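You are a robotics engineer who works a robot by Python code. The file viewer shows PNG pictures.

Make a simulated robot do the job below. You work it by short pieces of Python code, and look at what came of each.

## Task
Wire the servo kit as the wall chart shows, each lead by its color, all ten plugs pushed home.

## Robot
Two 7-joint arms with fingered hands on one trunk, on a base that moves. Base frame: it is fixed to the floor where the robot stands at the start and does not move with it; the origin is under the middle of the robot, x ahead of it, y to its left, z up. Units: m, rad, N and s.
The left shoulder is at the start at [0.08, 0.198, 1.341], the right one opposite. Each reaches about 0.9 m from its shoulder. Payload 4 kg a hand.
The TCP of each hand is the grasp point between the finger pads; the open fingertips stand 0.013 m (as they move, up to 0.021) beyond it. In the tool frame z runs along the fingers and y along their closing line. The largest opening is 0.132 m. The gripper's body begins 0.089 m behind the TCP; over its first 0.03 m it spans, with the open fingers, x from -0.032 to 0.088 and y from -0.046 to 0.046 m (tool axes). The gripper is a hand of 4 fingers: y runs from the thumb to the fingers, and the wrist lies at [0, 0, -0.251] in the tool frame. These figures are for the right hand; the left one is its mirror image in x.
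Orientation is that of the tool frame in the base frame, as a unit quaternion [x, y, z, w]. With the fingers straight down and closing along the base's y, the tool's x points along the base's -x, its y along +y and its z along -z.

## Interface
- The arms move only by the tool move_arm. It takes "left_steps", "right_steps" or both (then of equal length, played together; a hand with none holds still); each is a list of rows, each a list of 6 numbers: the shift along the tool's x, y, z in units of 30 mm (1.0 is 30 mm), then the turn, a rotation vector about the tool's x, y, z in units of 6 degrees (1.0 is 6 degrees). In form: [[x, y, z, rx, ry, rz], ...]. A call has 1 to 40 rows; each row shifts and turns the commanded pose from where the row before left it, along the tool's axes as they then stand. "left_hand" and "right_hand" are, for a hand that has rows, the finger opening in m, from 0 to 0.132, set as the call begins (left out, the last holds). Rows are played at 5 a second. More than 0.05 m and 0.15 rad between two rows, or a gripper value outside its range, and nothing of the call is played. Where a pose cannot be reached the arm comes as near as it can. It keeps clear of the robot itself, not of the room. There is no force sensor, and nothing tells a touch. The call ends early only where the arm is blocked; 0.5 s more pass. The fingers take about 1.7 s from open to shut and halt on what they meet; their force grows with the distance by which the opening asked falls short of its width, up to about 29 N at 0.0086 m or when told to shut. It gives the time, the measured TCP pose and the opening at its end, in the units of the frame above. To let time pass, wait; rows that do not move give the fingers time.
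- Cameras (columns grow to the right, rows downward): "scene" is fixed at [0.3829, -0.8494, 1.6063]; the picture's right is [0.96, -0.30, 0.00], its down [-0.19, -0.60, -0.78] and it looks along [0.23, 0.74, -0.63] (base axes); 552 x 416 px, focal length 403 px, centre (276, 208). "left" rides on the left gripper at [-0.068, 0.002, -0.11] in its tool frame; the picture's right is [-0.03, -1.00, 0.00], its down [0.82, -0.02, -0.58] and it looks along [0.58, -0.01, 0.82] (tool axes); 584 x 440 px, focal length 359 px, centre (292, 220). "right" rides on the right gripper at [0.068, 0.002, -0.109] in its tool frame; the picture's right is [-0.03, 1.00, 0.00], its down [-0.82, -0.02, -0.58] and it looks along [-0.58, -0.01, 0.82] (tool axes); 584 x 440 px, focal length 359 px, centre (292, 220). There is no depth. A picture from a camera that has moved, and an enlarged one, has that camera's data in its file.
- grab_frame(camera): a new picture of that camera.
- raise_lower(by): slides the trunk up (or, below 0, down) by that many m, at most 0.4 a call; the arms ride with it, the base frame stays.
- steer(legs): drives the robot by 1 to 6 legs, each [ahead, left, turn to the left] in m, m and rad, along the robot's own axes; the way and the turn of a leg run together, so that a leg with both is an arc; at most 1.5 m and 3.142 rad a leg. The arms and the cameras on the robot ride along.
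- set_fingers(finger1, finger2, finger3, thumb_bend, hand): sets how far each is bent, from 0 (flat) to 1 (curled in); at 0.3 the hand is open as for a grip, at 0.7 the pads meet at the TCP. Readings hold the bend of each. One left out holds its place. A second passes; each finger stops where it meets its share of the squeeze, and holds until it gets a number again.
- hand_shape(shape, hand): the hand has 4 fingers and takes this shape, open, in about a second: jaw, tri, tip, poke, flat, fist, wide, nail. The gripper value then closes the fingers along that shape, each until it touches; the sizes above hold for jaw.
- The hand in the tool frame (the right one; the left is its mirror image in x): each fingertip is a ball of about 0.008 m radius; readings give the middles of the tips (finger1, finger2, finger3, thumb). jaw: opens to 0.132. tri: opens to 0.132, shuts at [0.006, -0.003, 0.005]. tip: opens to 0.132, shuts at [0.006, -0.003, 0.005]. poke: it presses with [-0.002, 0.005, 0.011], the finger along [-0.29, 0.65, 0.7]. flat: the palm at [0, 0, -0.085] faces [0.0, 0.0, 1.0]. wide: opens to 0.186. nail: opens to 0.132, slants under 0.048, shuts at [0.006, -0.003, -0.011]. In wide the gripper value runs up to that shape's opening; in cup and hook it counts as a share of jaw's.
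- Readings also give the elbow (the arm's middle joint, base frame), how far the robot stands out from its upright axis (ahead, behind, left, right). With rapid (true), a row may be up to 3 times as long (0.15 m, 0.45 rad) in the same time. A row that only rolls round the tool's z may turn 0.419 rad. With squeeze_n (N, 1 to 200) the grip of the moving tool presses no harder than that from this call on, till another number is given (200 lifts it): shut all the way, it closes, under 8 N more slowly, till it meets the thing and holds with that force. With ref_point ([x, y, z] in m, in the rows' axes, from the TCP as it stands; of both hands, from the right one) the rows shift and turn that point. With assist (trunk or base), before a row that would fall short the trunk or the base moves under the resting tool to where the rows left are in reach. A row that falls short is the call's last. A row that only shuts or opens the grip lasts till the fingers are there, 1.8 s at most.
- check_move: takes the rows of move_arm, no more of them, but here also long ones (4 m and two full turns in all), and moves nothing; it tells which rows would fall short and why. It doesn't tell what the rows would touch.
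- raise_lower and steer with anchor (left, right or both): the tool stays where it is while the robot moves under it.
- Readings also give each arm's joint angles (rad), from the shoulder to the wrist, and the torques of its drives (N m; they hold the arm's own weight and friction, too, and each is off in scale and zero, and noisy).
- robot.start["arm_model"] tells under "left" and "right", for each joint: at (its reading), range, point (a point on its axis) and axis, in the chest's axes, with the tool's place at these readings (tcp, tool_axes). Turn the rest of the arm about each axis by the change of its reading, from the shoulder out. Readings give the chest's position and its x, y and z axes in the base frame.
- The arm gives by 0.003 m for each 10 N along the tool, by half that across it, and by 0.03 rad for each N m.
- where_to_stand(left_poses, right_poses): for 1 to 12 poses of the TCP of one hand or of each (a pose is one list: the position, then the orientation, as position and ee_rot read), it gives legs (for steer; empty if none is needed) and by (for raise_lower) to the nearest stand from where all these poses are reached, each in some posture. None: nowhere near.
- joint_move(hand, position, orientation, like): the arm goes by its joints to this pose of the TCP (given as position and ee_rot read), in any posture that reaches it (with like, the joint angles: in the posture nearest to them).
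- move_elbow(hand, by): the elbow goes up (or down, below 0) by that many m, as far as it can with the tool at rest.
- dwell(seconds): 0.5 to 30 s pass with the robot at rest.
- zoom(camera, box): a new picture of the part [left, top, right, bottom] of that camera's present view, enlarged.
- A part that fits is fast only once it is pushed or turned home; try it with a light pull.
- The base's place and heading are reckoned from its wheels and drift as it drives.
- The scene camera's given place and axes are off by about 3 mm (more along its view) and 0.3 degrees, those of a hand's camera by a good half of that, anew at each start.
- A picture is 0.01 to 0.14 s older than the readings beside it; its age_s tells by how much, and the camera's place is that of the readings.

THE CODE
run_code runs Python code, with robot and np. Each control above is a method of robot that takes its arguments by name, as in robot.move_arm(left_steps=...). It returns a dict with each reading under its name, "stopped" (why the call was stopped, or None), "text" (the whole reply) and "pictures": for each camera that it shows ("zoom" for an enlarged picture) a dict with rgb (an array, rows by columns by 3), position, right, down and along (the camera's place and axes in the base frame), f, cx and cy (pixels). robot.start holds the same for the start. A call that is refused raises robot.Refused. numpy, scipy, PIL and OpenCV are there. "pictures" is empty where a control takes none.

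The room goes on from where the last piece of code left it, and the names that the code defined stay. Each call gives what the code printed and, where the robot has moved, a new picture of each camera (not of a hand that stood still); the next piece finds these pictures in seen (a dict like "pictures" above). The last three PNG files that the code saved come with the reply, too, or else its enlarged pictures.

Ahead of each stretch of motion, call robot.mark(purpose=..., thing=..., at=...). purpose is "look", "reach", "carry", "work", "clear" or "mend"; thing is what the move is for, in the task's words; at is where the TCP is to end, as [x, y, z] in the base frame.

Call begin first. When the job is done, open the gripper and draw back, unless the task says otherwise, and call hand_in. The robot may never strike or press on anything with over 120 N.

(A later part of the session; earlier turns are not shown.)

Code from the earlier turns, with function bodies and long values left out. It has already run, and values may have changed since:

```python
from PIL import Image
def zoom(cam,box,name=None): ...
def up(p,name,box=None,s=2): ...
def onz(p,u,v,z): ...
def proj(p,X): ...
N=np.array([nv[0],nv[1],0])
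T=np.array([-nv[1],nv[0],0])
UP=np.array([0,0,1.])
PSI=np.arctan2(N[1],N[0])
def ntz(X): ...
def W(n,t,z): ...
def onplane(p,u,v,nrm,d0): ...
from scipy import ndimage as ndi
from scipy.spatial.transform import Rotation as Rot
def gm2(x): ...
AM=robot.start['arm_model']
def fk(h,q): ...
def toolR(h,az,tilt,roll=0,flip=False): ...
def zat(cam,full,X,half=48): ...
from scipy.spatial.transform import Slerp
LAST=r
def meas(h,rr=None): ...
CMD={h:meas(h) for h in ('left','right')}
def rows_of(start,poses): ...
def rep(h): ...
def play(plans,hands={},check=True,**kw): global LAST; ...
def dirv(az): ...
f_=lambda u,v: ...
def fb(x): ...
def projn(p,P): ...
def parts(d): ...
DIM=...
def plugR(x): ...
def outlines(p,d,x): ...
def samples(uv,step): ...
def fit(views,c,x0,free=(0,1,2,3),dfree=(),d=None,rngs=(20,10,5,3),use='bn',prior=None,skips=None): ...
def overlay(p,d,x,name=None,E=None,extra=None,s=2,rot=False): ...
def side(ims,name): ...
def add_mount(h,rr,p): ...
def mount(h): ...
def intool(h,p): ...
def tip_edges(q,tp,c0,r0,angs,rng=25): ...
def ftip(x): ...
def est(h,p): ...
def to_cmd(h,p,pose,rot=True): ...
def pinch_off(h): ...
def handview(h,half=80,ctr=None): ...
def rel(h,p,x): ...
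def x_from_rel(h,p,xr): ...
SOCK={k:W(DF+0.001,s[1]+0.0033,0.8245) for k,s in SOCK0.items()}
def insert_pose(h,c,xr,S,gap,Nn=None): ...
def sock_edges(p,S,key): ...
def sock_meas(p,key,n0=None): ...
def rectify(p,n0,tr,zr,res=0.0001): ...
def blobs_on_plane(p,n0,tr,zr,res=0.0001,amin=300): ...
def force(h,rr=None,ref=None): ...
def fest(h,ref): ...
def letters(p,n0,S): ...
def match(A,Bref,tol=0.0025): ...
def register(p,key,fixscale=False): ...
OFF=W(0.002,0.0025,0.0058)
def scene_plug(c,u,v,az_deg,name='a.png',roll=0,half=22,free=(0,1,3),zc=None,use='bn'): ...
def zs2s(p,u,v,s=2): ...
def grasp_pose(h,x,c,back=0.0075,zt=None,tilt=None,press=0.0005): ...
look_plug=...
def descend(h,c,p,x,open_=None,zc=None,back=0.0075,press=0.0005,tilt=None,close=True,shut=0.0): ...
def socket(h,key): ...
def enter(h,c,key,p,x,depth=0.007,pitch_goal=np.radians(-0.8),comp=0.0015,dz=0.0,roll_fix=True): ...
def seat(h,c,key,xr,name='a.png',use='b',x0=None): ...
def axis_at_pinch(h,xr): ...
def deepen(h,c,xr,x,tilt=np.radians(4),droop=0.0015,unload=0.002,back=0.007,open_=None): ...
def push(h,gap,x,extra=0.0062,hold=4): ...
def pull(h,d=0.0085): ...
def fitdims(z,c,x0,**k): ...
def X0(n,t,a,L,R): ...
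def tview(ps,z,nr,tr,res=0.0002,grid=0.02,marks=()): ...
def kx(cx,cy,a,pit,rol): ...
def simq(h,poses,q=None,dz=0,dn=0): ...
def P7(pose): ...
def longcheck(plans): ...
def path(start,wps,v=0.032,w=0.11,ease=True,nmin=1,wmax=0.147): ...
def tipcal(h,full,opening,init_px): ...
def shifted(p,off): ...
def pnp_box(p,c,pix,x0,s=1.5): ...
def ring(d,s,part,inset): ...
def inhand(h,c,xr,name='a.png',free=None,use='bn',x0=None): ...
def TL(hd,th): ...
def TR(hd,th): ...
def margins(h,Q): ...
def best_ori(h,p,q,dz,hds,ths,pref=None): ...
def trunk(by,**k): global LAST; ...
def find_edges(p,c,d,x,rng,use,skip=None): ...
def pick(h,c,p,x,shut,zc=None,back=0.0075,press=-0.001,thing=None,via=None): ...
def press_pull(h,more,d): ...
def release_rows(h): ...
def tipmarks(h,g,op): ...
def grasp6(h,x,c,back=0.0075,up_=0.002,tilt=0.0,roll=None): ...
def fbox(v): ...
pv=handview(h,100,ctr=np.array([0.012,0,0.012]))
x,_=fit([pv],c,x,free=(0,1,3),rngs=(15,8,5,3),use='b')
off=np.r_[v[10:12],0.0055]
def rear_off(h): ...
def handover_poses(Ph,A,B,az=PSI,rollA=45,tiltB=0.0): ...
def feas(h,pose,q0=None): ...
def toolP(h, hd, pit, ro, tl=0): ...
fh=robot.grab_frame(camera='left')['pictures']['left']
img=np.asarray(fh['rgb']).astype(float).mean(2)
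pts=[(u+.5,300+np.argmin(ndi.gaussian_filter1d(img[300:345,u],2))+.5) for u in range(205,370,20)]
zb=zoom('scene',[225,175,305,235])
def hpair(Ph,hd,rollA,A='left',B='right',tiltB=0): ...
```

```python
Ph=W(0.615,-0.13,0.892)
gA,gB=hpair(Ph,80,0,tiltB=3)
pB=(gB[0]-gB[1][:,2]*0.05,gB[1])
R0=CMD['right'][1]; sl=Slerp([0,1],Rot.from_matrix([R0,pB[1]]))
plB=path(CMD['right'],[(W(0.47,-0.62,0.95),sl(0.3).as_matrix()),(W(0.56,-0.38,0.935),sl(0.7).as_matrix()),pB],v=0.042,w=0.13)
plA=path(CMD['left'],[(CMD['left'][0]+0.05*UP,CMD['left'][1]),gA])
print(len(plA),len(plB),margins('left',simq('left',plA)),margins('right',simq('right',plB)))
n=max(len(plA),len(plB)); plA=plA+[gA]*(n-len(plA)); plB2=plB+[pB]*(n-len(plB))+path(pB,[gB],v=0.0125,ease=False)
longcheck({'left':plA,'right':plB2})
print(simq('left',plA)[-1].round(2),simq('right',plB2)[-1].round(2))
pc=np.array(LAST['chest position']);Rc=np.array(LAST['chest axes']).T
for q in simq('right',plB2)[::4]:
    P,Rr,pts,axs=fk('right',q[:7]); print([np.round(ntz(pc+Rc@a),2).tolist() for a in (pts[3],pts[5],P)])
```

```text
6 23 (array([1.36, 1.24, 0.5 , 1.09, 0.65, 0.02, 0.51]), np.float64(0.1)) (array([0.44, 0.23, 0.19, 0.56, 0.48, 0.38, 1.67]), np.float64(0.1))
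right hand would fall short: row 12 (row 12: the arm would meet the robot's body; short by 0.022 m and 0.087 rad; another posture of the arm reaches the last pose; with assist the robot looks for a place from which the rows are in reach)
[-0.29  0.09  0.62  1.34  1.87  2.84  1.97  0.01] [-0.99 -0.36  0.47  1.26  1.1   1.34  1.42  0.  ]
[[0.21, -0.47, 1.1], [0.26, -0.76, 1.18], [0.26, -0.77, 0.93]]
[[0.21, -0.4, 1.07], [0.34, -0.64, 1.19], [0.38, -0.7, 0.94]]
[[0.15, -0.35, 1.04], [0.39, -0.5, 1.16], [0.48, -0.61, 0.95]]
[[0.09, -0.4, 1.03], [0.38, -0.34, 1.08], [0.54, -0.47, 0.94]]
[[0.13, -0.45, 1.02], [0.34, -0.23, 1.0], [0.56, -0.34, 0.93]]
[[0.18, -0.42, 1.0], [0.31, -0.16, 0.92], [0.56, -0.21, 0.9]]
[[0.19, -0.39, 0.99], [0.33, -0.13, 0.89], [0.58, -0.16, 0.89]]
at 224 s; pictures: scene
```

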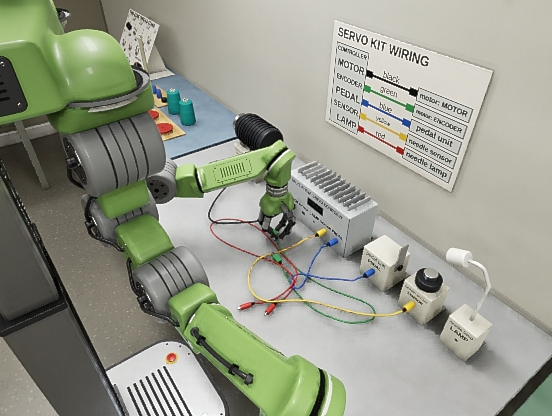

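```python
def short(plans):
    n=max(len(p) for p in plans.values()); a={h+'_steps':rows_of(CMD[h],list(p)+[p[-1]]*(n-len(p))) for h,p in plans.items()}
    t=robot.check_move(**a)['text']; return ' | '.join(l[:170] for l in t.split('\n') if 'fingertips' not in l)
cands={
 'a':[(W(0.50,-0.63,0.94),sl(0.25).as_matrix()),(W(0.61,-0.40,0.93),sl(0.6).as_matrix())],
 'b':[(W(0.50,-0.63,0.94),sl(0.15).as_matrix()),(W(0.59,-0.38,0.92),sl(0.45).as_matrix())],
 'c':[(W(0.48,-0.62,0.93),toolP('right',10,0,0)),(W(0.58,-0.38,0.91),toolP('right',50,0,-25))],
}
for k_,w_ in cands.items():
    plB=path(CMD['right'],w_+[pB],v=0.042,w=0.13); print(k_,len(plB),short({'right':plB}))
```

```text
a 25 every row is in reach
b 29 right hand would fall short: row 19, 20, 21, 22, 23, 24, 25, 26, 27, 28, 29 (row 19: the arm would meet the other arm; short by 0.012 m and 0.07 rad; another posture of t
c 27 right hand would fall short: row 21, 22, 23, 24, 25, 26, 27 (row 21: the arm would meet the other arm; short by 0.017 m and 0.105 rad; another posture of the arm reaches
at 224 s; pictures: scene
```

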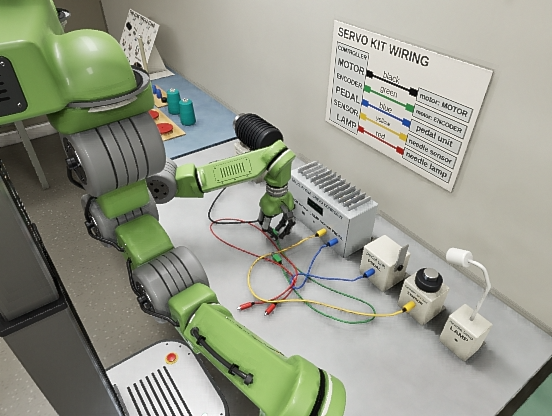

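```python
h='left'; c='g'
e=dirv(x[3]); lf=np.cross(UP,e); Rg=toolR(h,x[3],0.0)
Pn=x[:3]+e*0.0073
g=to_cmd(h,pv,(Pn-Rg@rear_off(h),Rg),rot=False)
hov=(np.r_[g[0][:2],0.836],Rg); p0,R0=CMD[h]
pl=path(CMD[h],[(p0+0.012*UP,R0),(p0+0.034*UP+0.012*e,R0),(hov[0]+0.004*UP-0.012*e,Rg),hov],v=0.016)
robot.mark(purpose='mend',thing='first green plug, take it by the nose to pass it to the right hand',at=[float(a) for a in hov[0]])
play({h:pl},{h:0.019}); print(LAST[h+'_fingertips'])
p,x=look_plug(h,c,x,free=(0,1,3),half=80,use='b')
```

```text
left ntz [ 0.6233 -0.1531  0.8388] err mm [ 2.0101 -0.6292  2.8   ] rot err deg [ 0.1573 -0.0389 -0.1493] open 0.0188 stopped None chest z 1.309
[[-0.0184, 0.0167, 0.0061], [0.0181, 0.0171, 0.0051], [0.0177, -0.0183, 0.005], [-0.0184, -0.0166, 0.0049]]
plug [ 0.6194 -0.1767  0.7845] [79.7807  0.     90.    ] rms 0.23 in tool [-24.9721   1.0524  49.657 ]
at 225 s; pictures: scene, left, a.png
```

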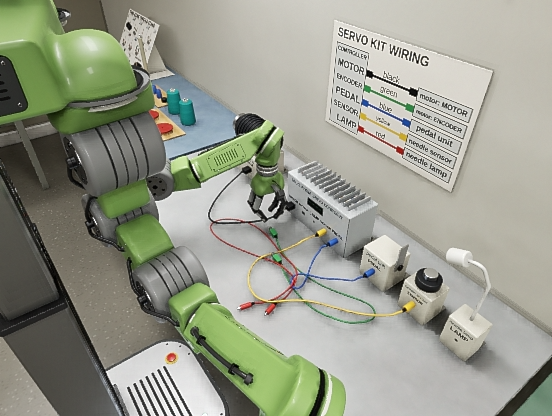

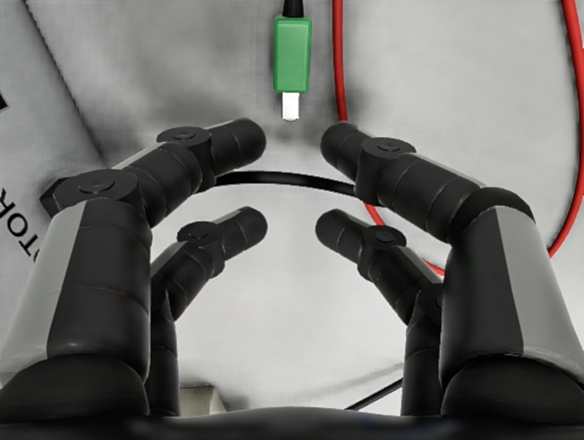

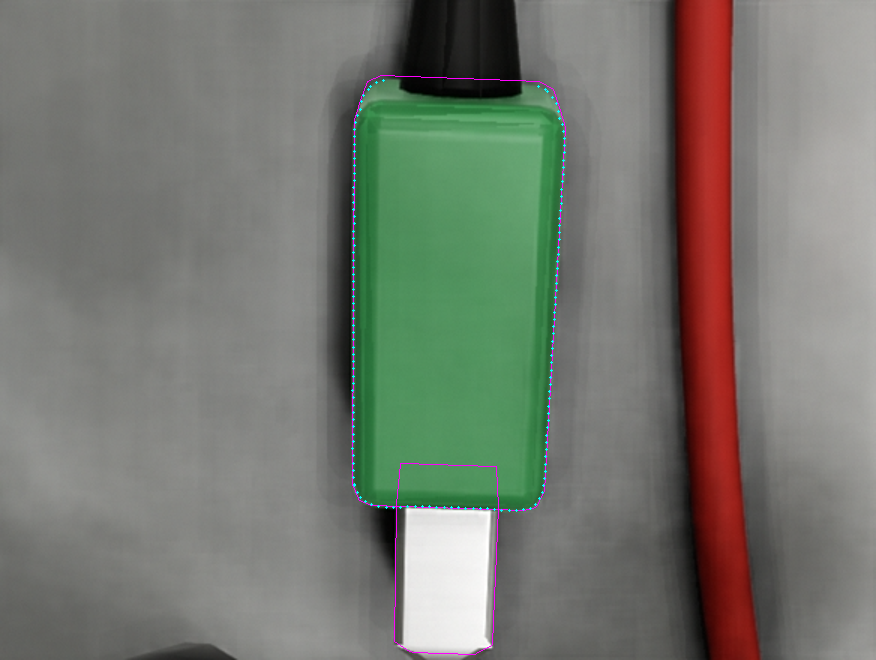

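```python
e=dirv(x[3]); lf=np.cross(UP,e); Rg=CMD[h][1]
P_,R_=est(h,p); d_=x[:3]+e*0.0071-(P_+R_@rear_off(h)); print(ntz(d_))
g=(np.r_[(CMD[h][0]+d_)[:2],0.7928],Rg)
robot.mark(purpose='reach',thing='first green plug, by its nose',at=[float(a) for a in g[0]])
tq=LAST[h+'_joint torques']
play({h:path(CMD[h],[(g[0]+0.02*UP,Rg),g],v=0.013,w=0.05)},{h:0.0155}); print(fest(h,tq),LAST[h+'_fingertips'])
f=robot.grab_frame(camera=h)['pictures'][h]; p=zat(h,f,x[:3]-e*0.008,90)
x1,_=fit([p],c,x,free=(0,1,3),rngs=(20,10,5,3),use='b'); overlay(p,DIM[c],x1,'a.png',fit.E[0],s=1.5); print(rel(h,p,x1)[0]*1000)
```

```text
[ 0.0013 -0.     -0.0447]
left ntz [ 0.6259 -0.1529  0.7969] err mm [ 3.3267 -0.4068  4.1   ] rot err deg [ 0.2165 -0.137   0.0123] open 0.0153 stopped None chest z 1.3091
[ 0.2275 -1.3143 -5.9166] [[-0.0178, 0.0144, 0.0051], [0.0183, 0.015, 0.0053], [0.0186, -0.0129, 0.0039], [-0.0186, -0.016, 0.0054]]
[-24.4373  -1.5261   8.6078]
at 227 s; pictures: scene, left, a.png
```

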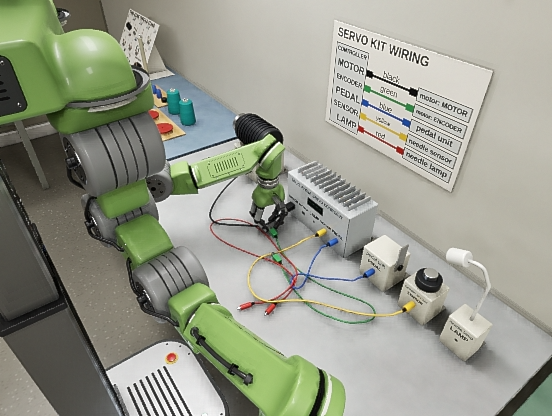

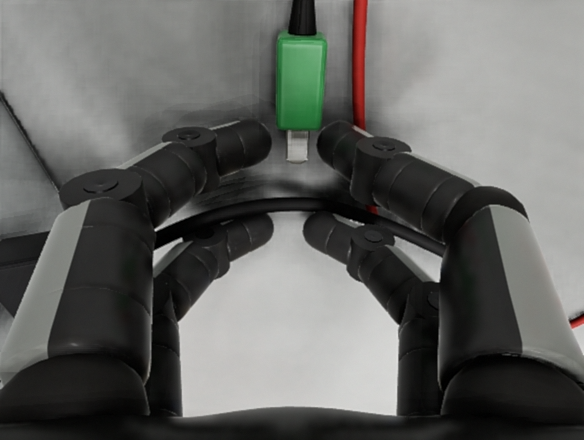

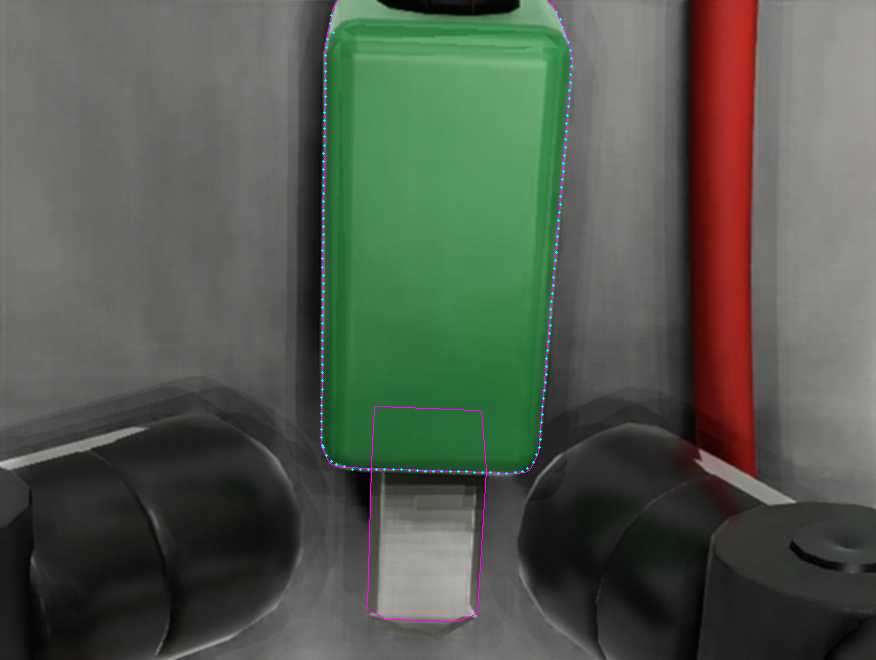

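```python
x=x1; p0,Rg=CMD[h]; g=(p0+0.0012*UP+0.0008*e+0.0007*lf,Rg)
play({h:[g]*4},{h:0.0}); print(fest(h,tq),LAST[h+'_fingertips'])
f=robot.grab_frame(camera=h)['pictures'][h]; p=zoom(h,[190,10,390,160])
x1,_=fit([p],c,x,free=(0,1,3),rngs=(25,15),use='b'); x1,_=fit([p],c,x1,free=(0,1,2,3,4,5),rngs=(10,5,3),use='b'); overlay(p,DIM[c],x1,'a.png',fit.E[0],s=1.5); xr=rel(h,p,x1); print(xr[0]*1000,np.degrees([x1[3]-PSI,x1[4],x1[5]]))
```

```text
left ntz [ 0.6246 -0.1549  0.7968] err mm [ 2.5806 -3.3128  2.8   ] rot err deg [ 0.2554  0.0203 -0.1493] open 0.0009 stopped None chest z 1.3089
[ 1.4888 -1.1831 -1.7594] [[-0.018, 0.0112, 0.0052], [0.0176, 0.0046, 0.006], [0.0184, -0.0061, 0.0061], [-0.0182, -0.0104, 0.0055]]
[-25.3629   0.1877   7.005 ] [80.0171 -1.4402 89.7486]
at 228 s; pictures: scene, left, a.png
```

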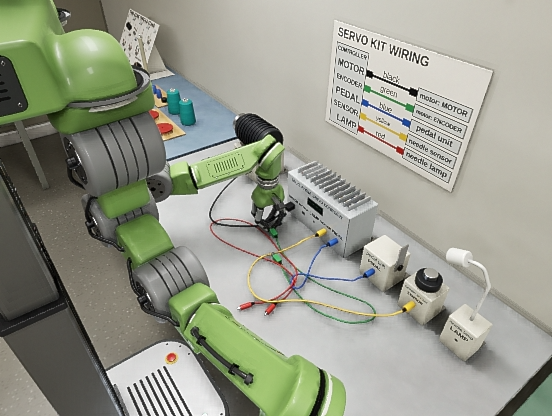

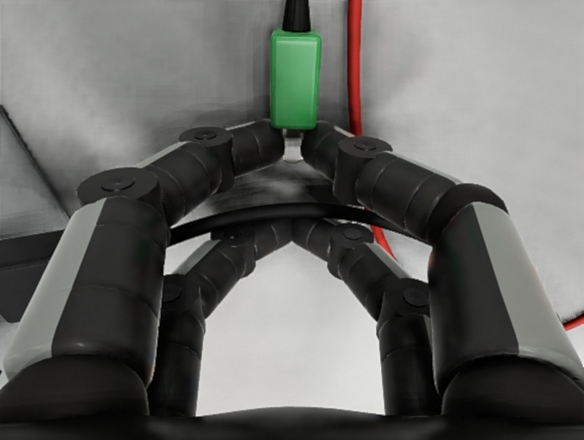

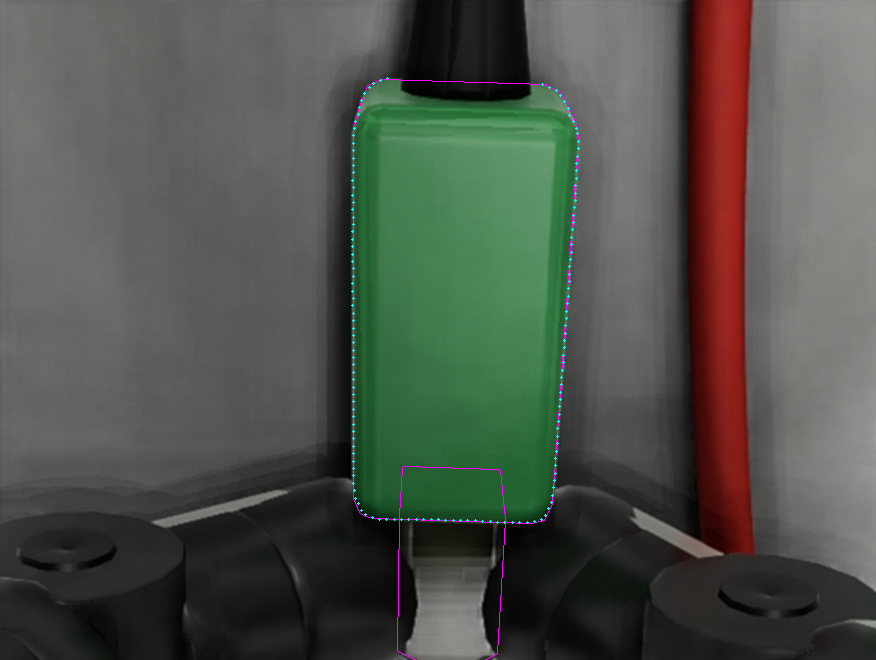

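```python
xrA=xr
Ph=W(0.615,-0.13,0.892)
gA,gB=hpair(Ph,80,0,tiltB=3)
pB=(gB[0]-gB[1][:,2]*0.05-0.004*e,gB[1])
R0=CMD['right'][1]; sl=Slerp([0,1],Rot.from_matrix([R0,pB[1]]))
plB=path(CMD['right'],[(W(0.50,-0.63,0.94),sl(0.25).as_matrix()),(W(0.61,-0.40,0.93),sl(0.6).as_matrix()),pB],v=0.042,w=0.13)
p0,R0=CMD['left']
plA=path(CMD['left'],[(p0+0.025*UP,R0),(p0+0.058*UP+0.002*e,R0),gA],v=0.011)
print(len(plA),len(plB)); msg=short({'left':plA,'right':plB}); print(msg)
if 'short' not in msg:
    robot.mark(purpose='carry',thing='first green plug, to the right hand',at=[float(a) for a in gA[0]])
    play({'left':plA,'right':plB},{'left':0.0,'right':0.030})
    p=zoom('left',[190,10,390,160]); x=x_from_rel('left',p,xrA); overlay(p,DIM[c],x,'a.png',None,s=1.2)
```

```text
13 25
every row is in reach
left ntz [ 0.6209 -0.106   0.9002] err mm [ 1.4842 -0.9085  2.2   ] rot err deg [ 0.0587 -0.0984  0.015 ] open 0.0008 stopped None chest z 1.3127
right ntz [ 0.5529 -0.165   0.8927] err mm [-1.0821  0.2951  0.7   ] rot err deg [-0.1118  0.0251 -0.085 ] open 0.0293 stopped None chest z 1.3127
at 234 s; pictures: scene, right, left, a.png
```

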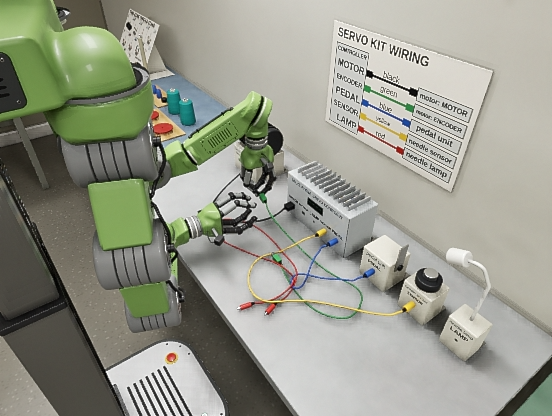

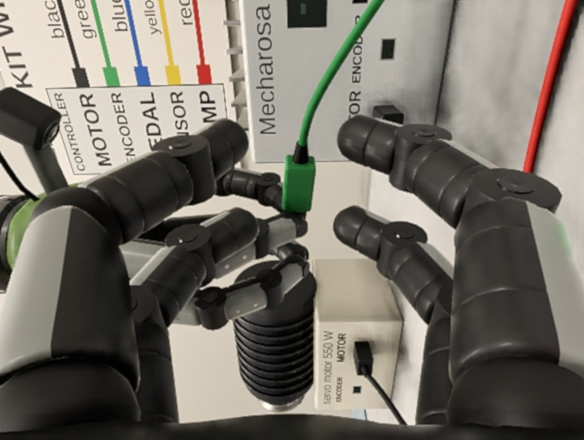

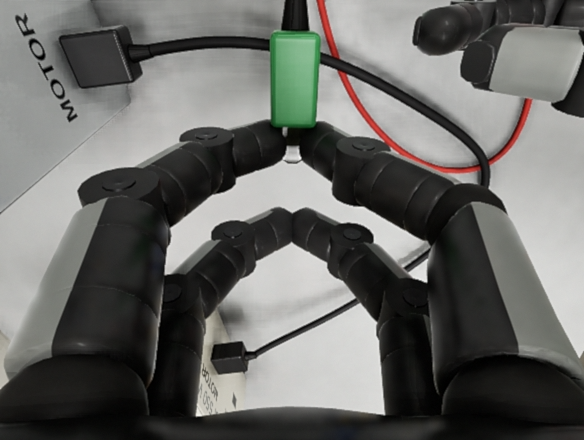

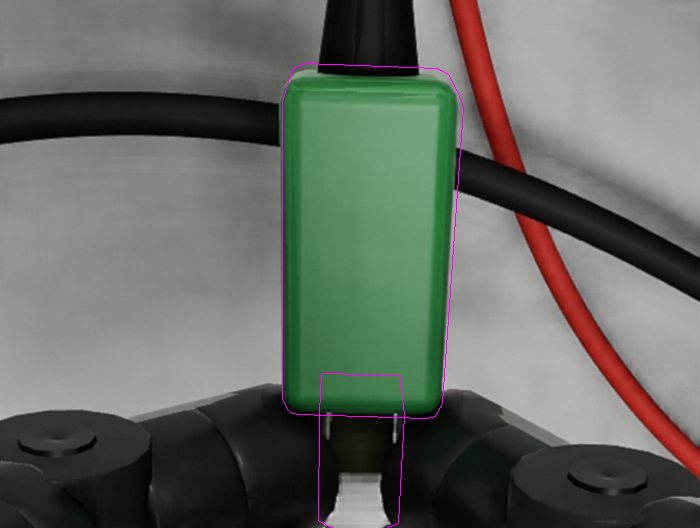

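```python
xl,_=fit([p],c,x,free=(0,1,2,3,4,5),rngs=(10,5,3),use='b'); print('left view',ntz(xl[:3]),np.degrees([xl[3]-PSI,xl[4],xl[5]]),fit.rms, 'meas frame',ntz(xl[:3]+meas('left')[0]-est('left',p)[0]))
h='right'
x=xl.copy(); x[:3]+=meas('left')[0]-est('left',p)[0]
f=robot.grab_frame(camera=h)['pictures'][h]; x[:3]+=est(h,f)[0]-meas(h)[0]
p=zat(h,f,x[:3]-e*0.018,80); overlay(p,DIM[c],x,'b.png',None,s=1.2)
x,_=fit([p],c,x,free=(0,1,2),rngs=(30,20,10),use='b')
x,_=fit([p],c,x,free=(0,1,2,4),rngs=(8,5,3),use='b'); overlay(p,DIM[c],x,'a.png',fit.E[0],s=1.5)
print('right view',ntz(x[:3]),np.degrees([x[3]-PSI,x[4],x[5]]),fit.rms,'meas frame',ntz(x[:3]+meas(h)[0]-est(h,p)[0]))
xr=rel(h,p,x); print(xr[0]*1000,xr[1].round(3))
nrm=np.cross(UP,dirv(x[3]))
for uv in [(301,150),(305,125),(314,97),(330,67),(352,35)]:
    X=onplane(f,*uv,nrm,x[:3]@nrm); print(np.round([(X-x[:3])@dirv(x[3]),(X-x[:3])[2]],4))
```

```text
left view [ 0.616  -0.1294  0.8874] [80.0831 -5.9505 91.0457] 0.23270411099512955 meas frame [ 0.6166 -0.1304  0.8921]
right view [ 0.6159 -0.1316  0.8912] [80.0831 -5.2291 91.0457] 0.4039748342044902 meas frame [ 0.6163 -0.1306  0.8919]
[-41.9766   0.7873  58.6974] [[-0.995  0.091  0.047]
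 [-0.09  -0.996  0.018]
 [ 0.048  0.013  0.999]]
[-0.0333 -0.0028]
[-0.0464 -0.0049]
[-0.0597 -0.009 ]
[-0.0724 -0.0157]
[-0.0847 -0.0243]
at 234 s; pictures: b.png, a.png
```

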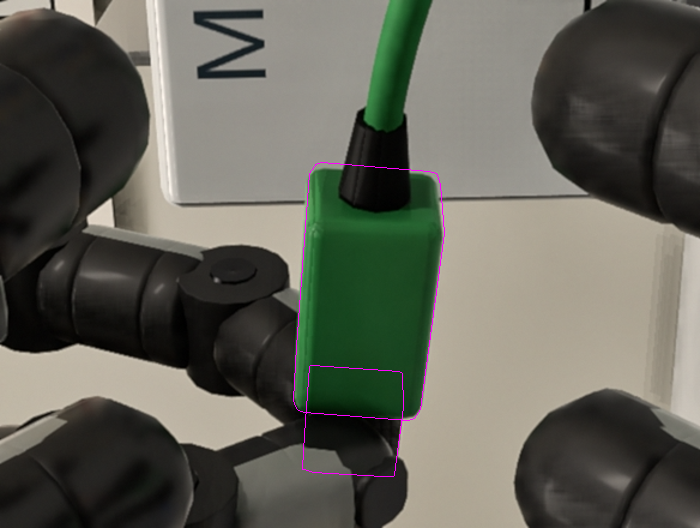

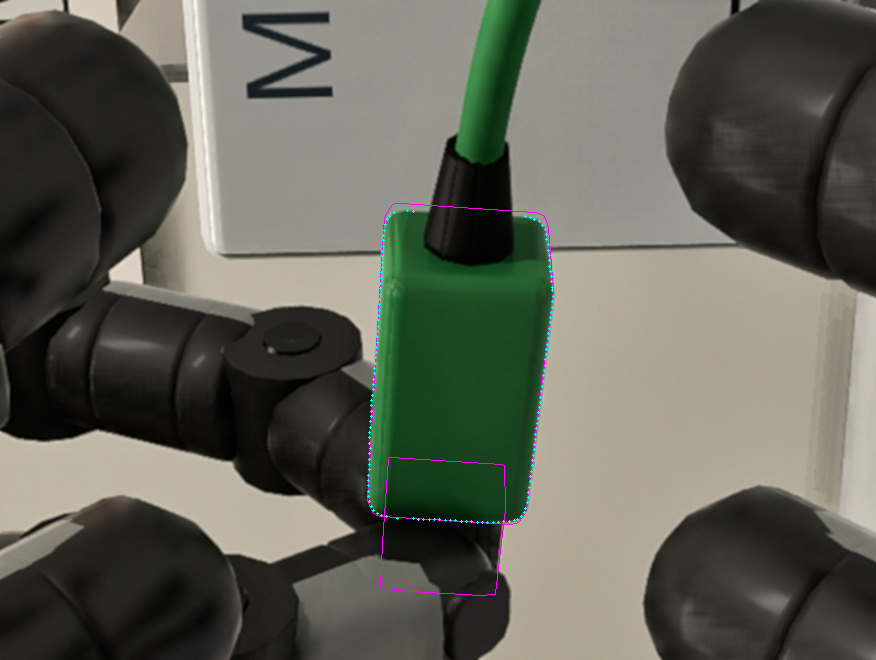

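```python
def takepose(h,x,tilt=3,back=0.0073,dz=0.0045):
    Rp=plugR(x); Rt=Rp@toolR(h,0.0,np.radians(tilt))
    if Rt[:,2]@CMD[h][1][:,2]<0: Rt=Rp@Rot.from_rotvec([np.pi,0,0]).as_matrix()@toolR(h,0.0,np.radians(tilt))
    off=pinch_off(h).copy(); off[2]=dz
    return (x[:3]-Rp[:,0]*(DIM['g']['L']-back)-Rt@off,Rt)
g=to_cmd(h,p,takepose(h,x),rot=False)
print(ntz(g[0]-CMD[h][0]),np.degrees(Rot.from_matrix(CMD[h][1].T@g[1]).as_rotvec()))
pl=path(CMD[h],[(g[0]-0.03*g[1][:,2],g[1]),g],v=0.013,w=0.05)
msg=short({h:pl}); print(msg)
if 'short' not in msg:
    robot.mark(purpose='reach',thing='first green plug, in the left hand',at=[float(a) for a in g[0]])
    tq=LAST[h+'_joint torques']
    play({h:pl}); print(fest(h,tq))
    p=handview(h,90); x,_=fit([p],c,x,free=(0,1,2),rngs=(30,20,10),use='b'); x,_=fit([p],c,x,free=(0,1,2,4),rngs=(8,5,3),use='b'); overlay(p,DIM[c],x,'a.png',fit.E[0],s=1.5)
    xr=rel(h,p,x); print(axis_at_pinch(h,xr),xr[1].round(3))
```

```text
[ 0.0533 -0.0032 -0.0042] [-0.7738 -0.1308  5.2759]
every row is in reach
right ntz [ 0.6075 -0.1675  0.8893] err mm [0.3199 0.9574 1.5423] rot err deg [-0.134  -0.0074  0.1376] open 0.0293 stopped None chest z 1.3127
[-1.437  -0.2729 -0.1269]
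(array([-0.018 , -0.    ,  0.0053]), np.float64(0.022796112161246655)) [[-0.998  0.002  0.058]
 [-0.002 -1.     0.001]
 [ 0.058  0.001  0.998]]
at 236 s; pictures: scene, right, a.png
```

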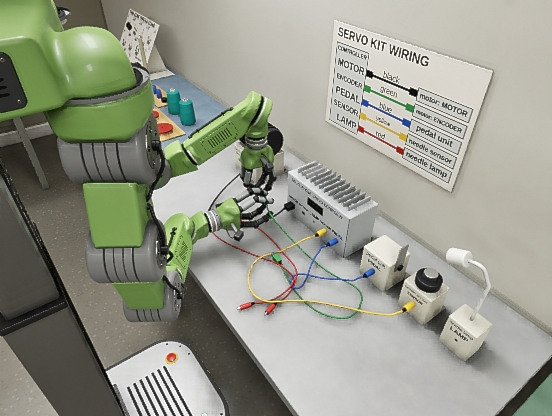

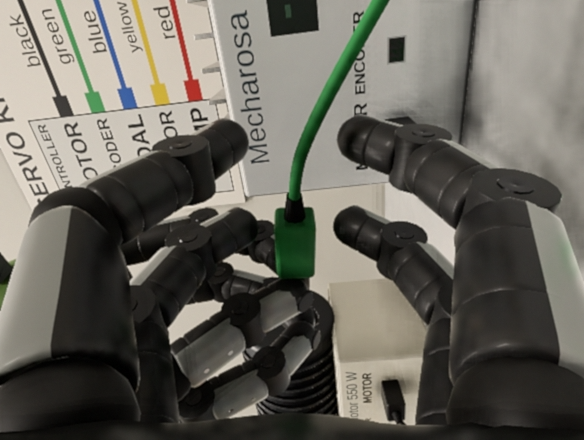

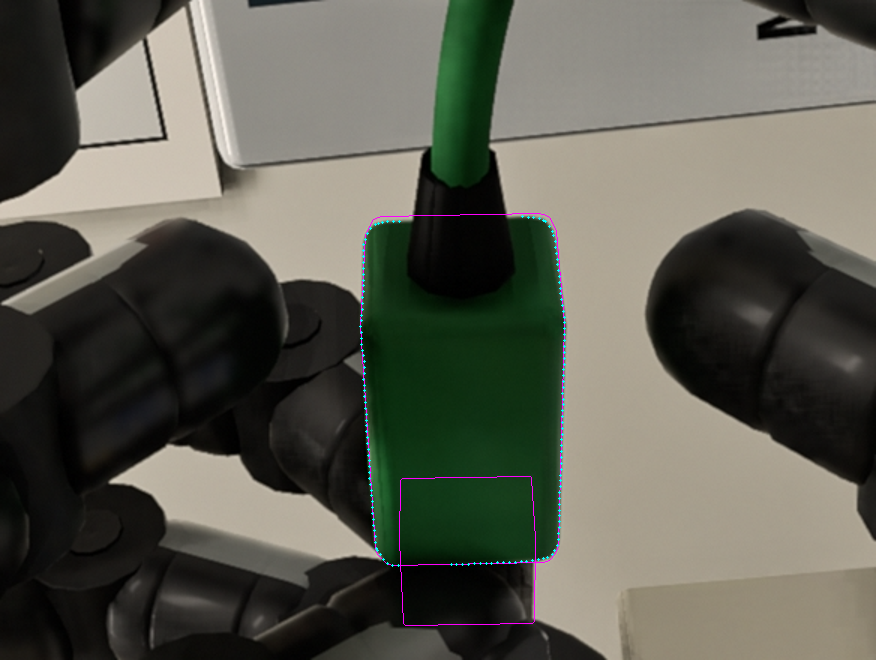

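```python
fl=robot.grab_frame(camera='left')['pictures']['left']; up(fl,'b.png',s=2)
fs=robot.grab_frame(camera='scene')['pictures']['scene']; z2=zat('scene',fs,Ph-OFF-0.02*T,26); up(z2,'c.png',s=1.5)
```

```text
at 236 s; pictures: b.png, c.png
```

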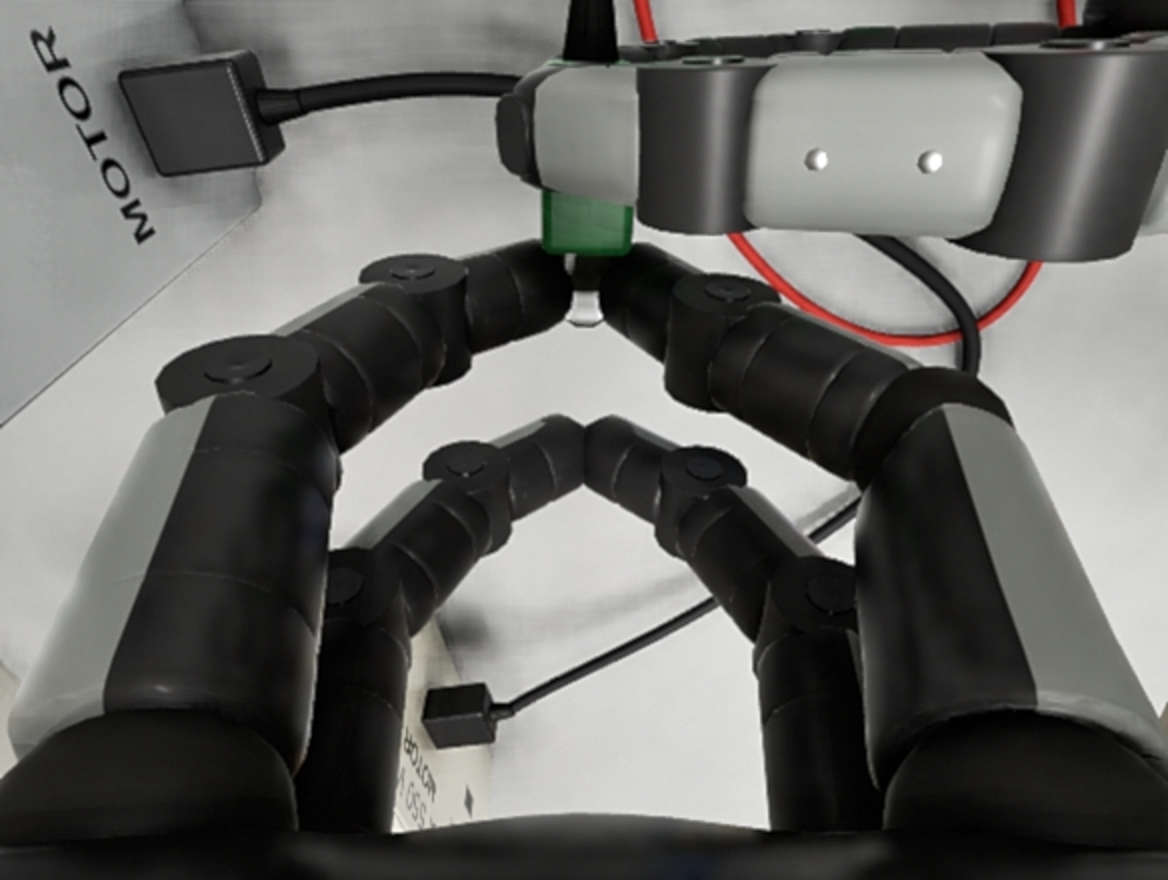

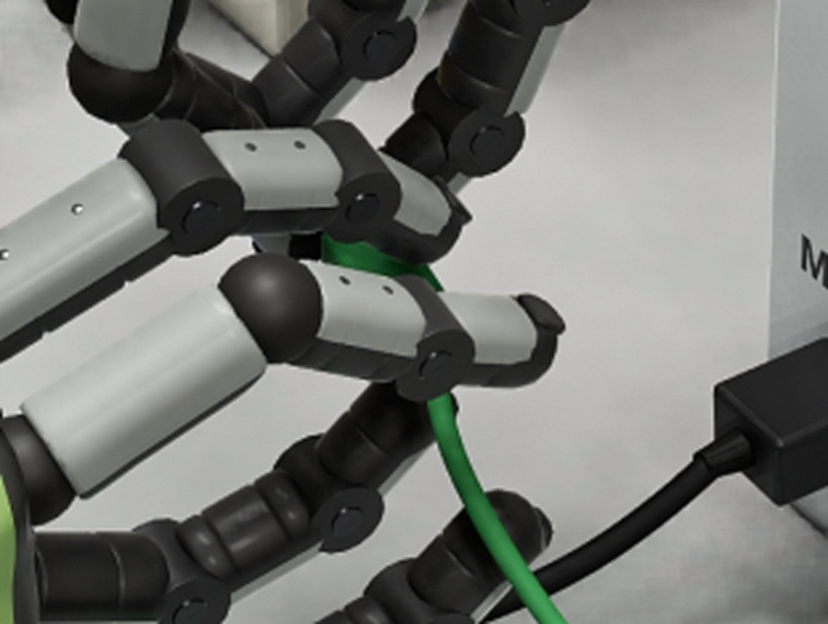

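```python
g=CMD['right']
play({'right':[g]*4},{'right':0.005}); print(LAST['right_fingertips'])
if LAST['right_opening']>0.009:
    p0,R0=CMD['left']
    parkL=(W(0.60,0.0,0.925),R0)
    robot.mark(purpose='clear',thing='first green plug, now in the right hand',at=[float(a) for a in parkL[0]])
    plA=[(p0,R0)]*2+path((p0,R0),[(p0+0.03*e+0.004*UP,R0),parkL],v=0.025)
    play({'left':plA},{'left':0.030})
    p,x,xr=inhand('right',c,None,x0=x); print(axis_at_pinch('right',xr))
```

```text
right ntz [ 0.6073 -0.1676  0.8894] err mm [0.0671 0.8305 1.6423] rot err deg [-0.134  -0.0074  0.1376] open 0.0085 stopped None chest z 1.3127
[[0.0182, 0.004, 0.0018], [-0.0187, 0.0132, 0.0048], [-0.018, -0.0125, 0.005], [0.0179, -0.0057, 0.0035]]
at 237 s; pictures: scene, right
```

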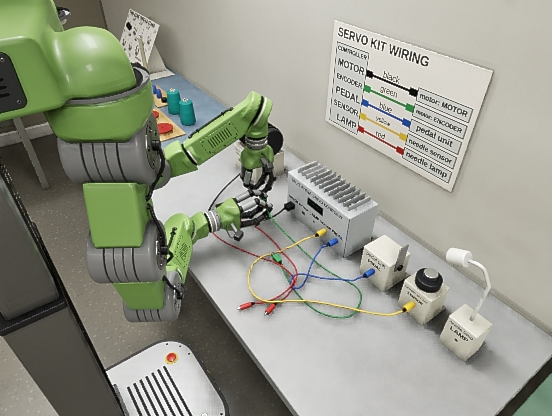

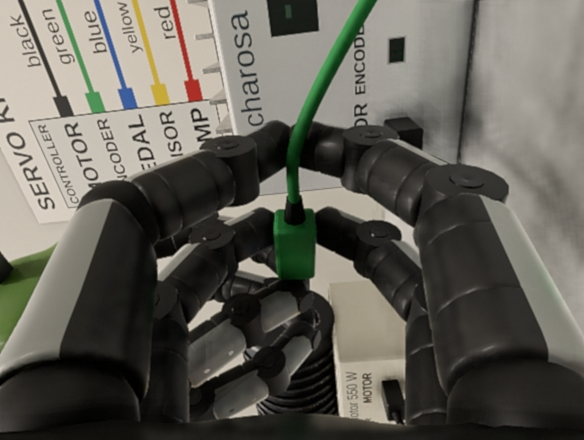

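```python
h='right'; key='cENC'
p=handview(h,90); x,_=fit([p],c,x,free=(0,1,2),rngs=(10,5,3),use='b'); xr=rel(h,p,x); print(axis_at_pinch(h,xr))
xr=(np.array([-0.0385,0.0,0.0046]),xr[1])
tg=insert_pose(h,c,xr,SOCK[key],0.0122+0.017); print(ntz(tg[0]),ntz(tg[1][:,2]),ntz(tg[1][:,0]))
p0,R0=CMD['left']; parkL=(W(0.60,0.01,0.925),R0)
plA=[(p0,R0)]*2+path((p0,R0),[(p0+0.03*e+0.004*UP,R0),parkL],v=0.025)
q0,RB0=CMD[h]; sl=Slerp([0,1],Rot.from_matrix([RB0,tg[1]]))
plB=[(q0,RB0)]*5+path(CMD[h],[(W(0.605,-0.195,0.885),sl(0.35).as_matrix()),(W(0.612,-0.205,0.862),sl(0.8).as_matrix()),(tg[0]-0.02*N+0.008*UP,tg[1]),tg],v=0.02,w=0.13)
print(len(plA),len(plB),margins(h,simq(h,plB))); msg=short({'left':plA,'right':plB}); print(msg)
if 'short' not in msg:
    robot.mark(purpose='carry',thing='first green plug to the controller ENCODER socket',at=[float(a) for a in tg[0]])
    play({'left':plA,'right':plB},{'left':0.030,'right':0.0})
    p,x,xr=inhand(h,c,xr); print(axis_at_pinch(h,xr),LAST['right_fingertips'])
    f=robot.grab_frame(camera=h)['pictures'][h]; z=zat(h,f,SOCK[key]+0.007*UP,100); print(proj(z,SOCK[key])); up(z,'b.png',s=1.3)
```

```text
(array([-0.018 , -0.    ,  0.0042]), np.float64(0.02230900790544579))
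[ 0.6524 -0.2008  0.8266] [ 0.0573 -0.0007 -0.9984] [-0.9984 -0.002  -0.0573]
8 24 (array([0.88, 0.82, 0.82, 1.09, 0.51, 0.6 , 1.49]), np.float64(0.0))
every row is in reach
left ntz [0.6015 0.0101 0.9276] err mm [1.5118 0.0924 2.6   ] rot err deg [0.    0.    0.015] open 0.029 stopped None chest z 1.3132
right ntz [ 0.6535 -0.1994  0.8262] err mm [ 1.0539  1.3812 -0.3875] rot err deg [-0.1584 -0.1655 -0.1491] open 0.0074 stopped None chest z 1.3132
plug ntz [ 0.6919 -0.1974  0.8229] yaw/pitch/roll [  0.0252   0.3876 179.5217] rms 0.47 in tool [-41.5875   0.2394   7.0794] [-0.9976  0.0016  0.0687]
(array([-0.018 ,  0.0002,  0.0055]), np.float64(0.02364346031007497)) [[0.0182, 0.004, 0.0018], [-0.0187, 0.0132, 0.0048], [-0.0175, -0.0121, 0.0052], [0.0177, -0.0056, 0.0024]]
[294.2114 186.222 ]
at 244 s; pictures: scene, right, left, a.png, b.png
```

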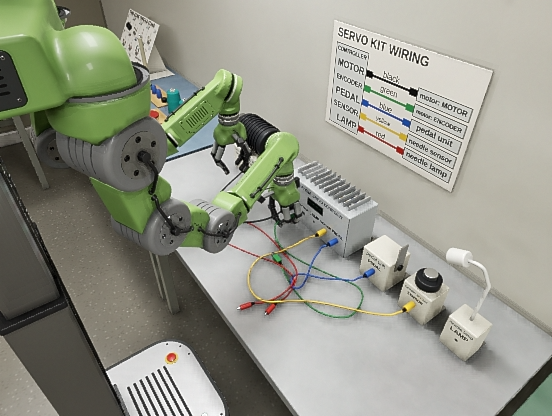

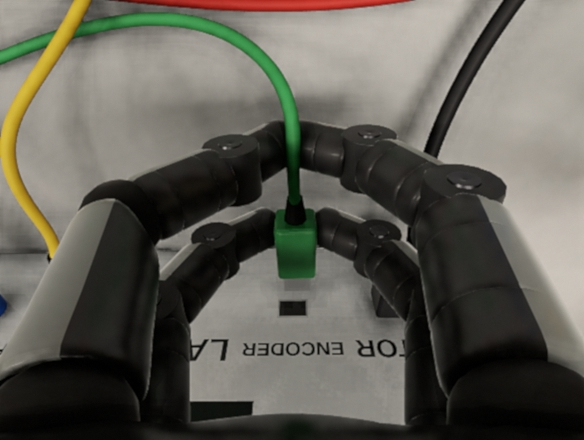

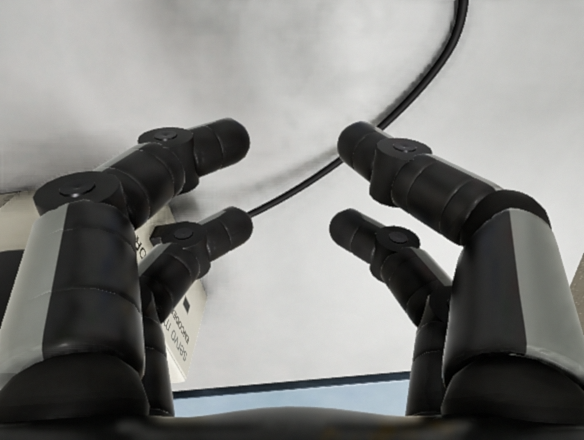

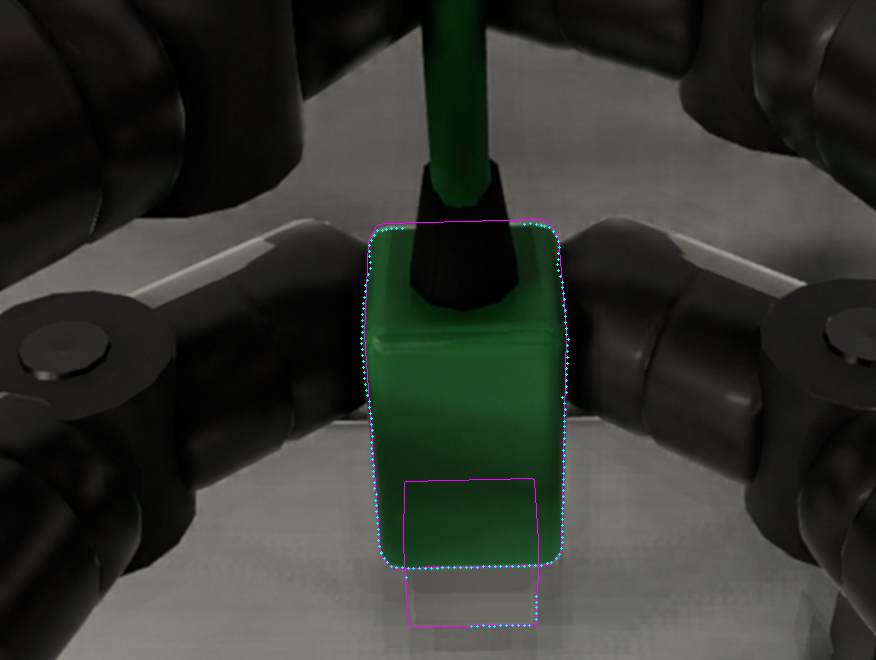

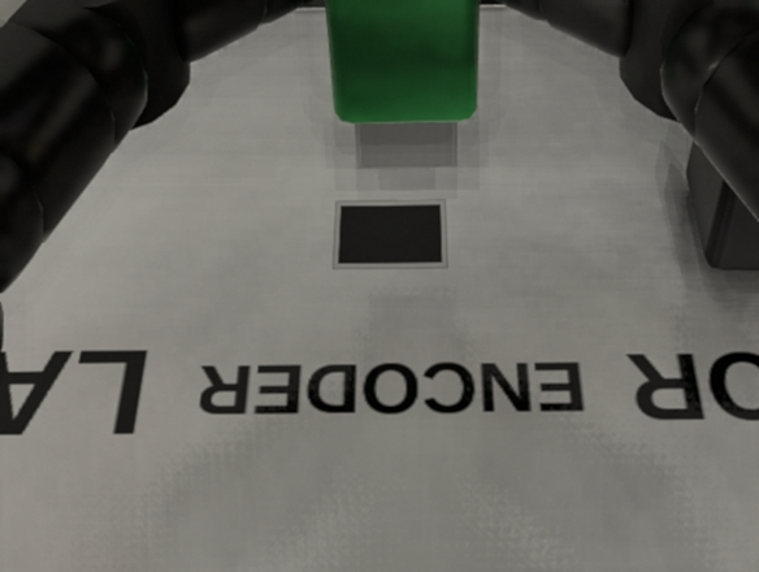

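```python
DIM['g'].update(w=0.0155,h=0.0145,L=0.0275,wn=0.0118,hn=0.0079,ln=0.012)
x,_=fit([p],c,x,free=(0,1,2),rngs=(10,5),use='b'); x,_=fit([p],c,x,free=(0,1,2,3,4,5),rngs=(5,3),use='bn'); xr=rel(h,p,x); overlay(p,DIM[c],x,'a.png',fit.E[0],s=1.5)
print(ntz(x[:3]),np.degrees([x[3]-PSI,x[4],x[5]]),fit.rms,xr[0]*1000,axis_at_pinch(h,xr))
S=socket(h,key); print(ntz(S-x[:3])*1000)
pl=enter(h,c,key,p,x,depth=0.006,dz=0.0)
print(ntz(pl[-1][0]),ntz(pl[-1][1][:,2]))
```

```text
[ 0.6899 -0.1974  0.8249] [ -0.0468   0.9301 179.5206] 0.4808095624226496 [-39.71     0.2345   5.003 ] (array([-0.018 ,  0.0002,  0.0033]), np.float64(0.02177661898499898))
cENC socket [ 0.7198 -0.1996  0.8236] size [13.0399  9.0413] letters 9 of 9 k 0.9963 k_disc 0.9915 res 0.10748361267291835
[29.9053 -2.2827 -1.2559]
turn deg [ 0.4787 -1.7303  0.0462] lat mm [-0.     -2.2729 -1.0611] dist 0.017906885679984972
[ 0.6777 -0.2031  0.824 ] [ 0.0874  0.0077 -0.9961]
at 244 s; pictures: a.png
```

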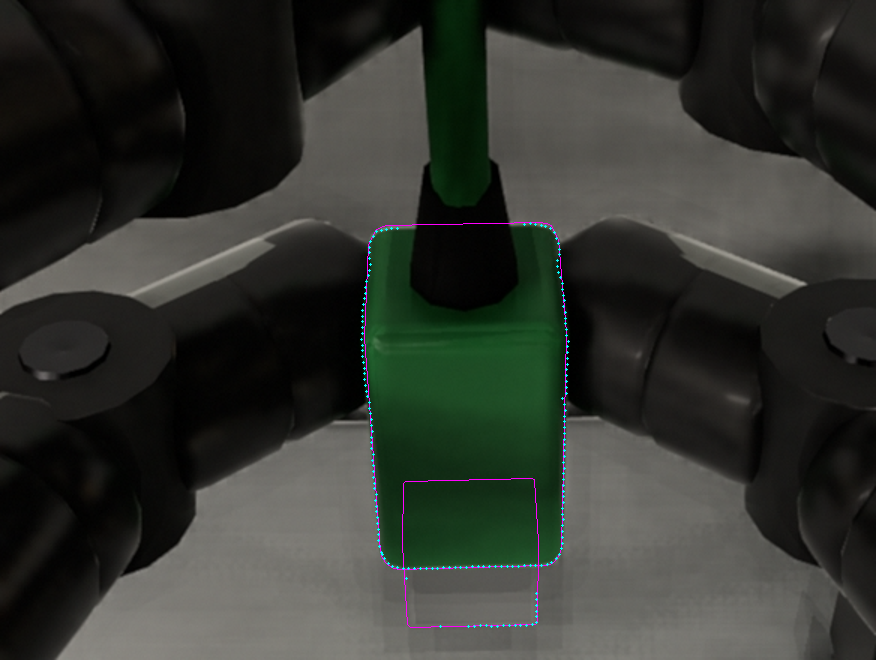

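```python
tq0=LAST[h+'_joint torques']
pl=enter(h,c,key,p,x,depth=-0.004,comp=0.0,pitch_goal=0.0)
robot.mark(purpose='work',thing='first green plug into the controller ENCODER socket',at=[float(a) for a in pl[-1][0]+0.016*N])
play({h:pl})
def seatg(h,c,key,xr,name='a.png'):
    f=robot.grab_frame(camera=h)['pictures'][h]
    pl_=zat(h,f,SOCK[key]+0.014*UP,100); S,nl,e_=register(pl_,key)
    p=handview(h,90); x=x_from_rel(h,p,xr)
    x,_=fit([p],c,x,free=(0,1,3),rngs=(15,8),use='b'); x,_=fit([p],c,x,free=(0,1,2,3),rngs=(5,3),use='b'); overlay(p,DIM[c],x,name,fit.E[0],s=1.5)
    o=np.array(p['position']); ax=plugR(x)[:,0]; g0=(S-x[:3])@N; zt=S[2]-ax[2]*(g0+0.003); k=(zt-o[2])/(x[2]-o[2]); gap=(S-(o+(x[:3]-o)*k))@N*1000
    xr2=rel(h,p,x)
    print(f'socket {ntz(S)} letters {nl} err {e_:.2f}; socket-plug mm {ntz(S-x[:3])*1000}; GAP on axis {gap:.2f}; ypr',np.degrees([x[3]-PSI,x[4],x[5]]),'in tool',xr2[0]*1000,'force',fest(h,tq0))
    seat.S=S; seat.gap=gap/1000
    return p,x,xr2
p,x,xr1=seatg(h,c,key,xr)
z=zoom(h,[258,258,330,312]); im=np.asarray(z['rgb']).astype(float); Image.fromarray((255*(im/255)**0.6).astype('uint8')).resize((876,660),Image.BICUBIC).save('b.png')
```

```text
turn deg [ 0.479  -0.9303  0.0429] lat mm [-0.     -2.2729 -1.0611] dist 0.017906885679984972
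right ntz [ 0.6661 -0.2006  0.8258] err mm [-0.1644  2.4694  1.1189] rot err deg [ 0.0786  0.1866 -0.0567] open 0.0074 stopped None chest z 1.3132
socket [ 0.7205 -0.2006  0.8237] letters 9 err 0.10; socket-plug mm [16.6112 -0.0336 -0.3203]; GAP on axis 16.32; ypr [   0.4456    0.1329 -179.7848] in tool [-39.1544   0.2937   4.4791] force [ 0.6464  0.2923 -0.5988]
at 245 s; pictures: scene, right, a.png, b.png
```

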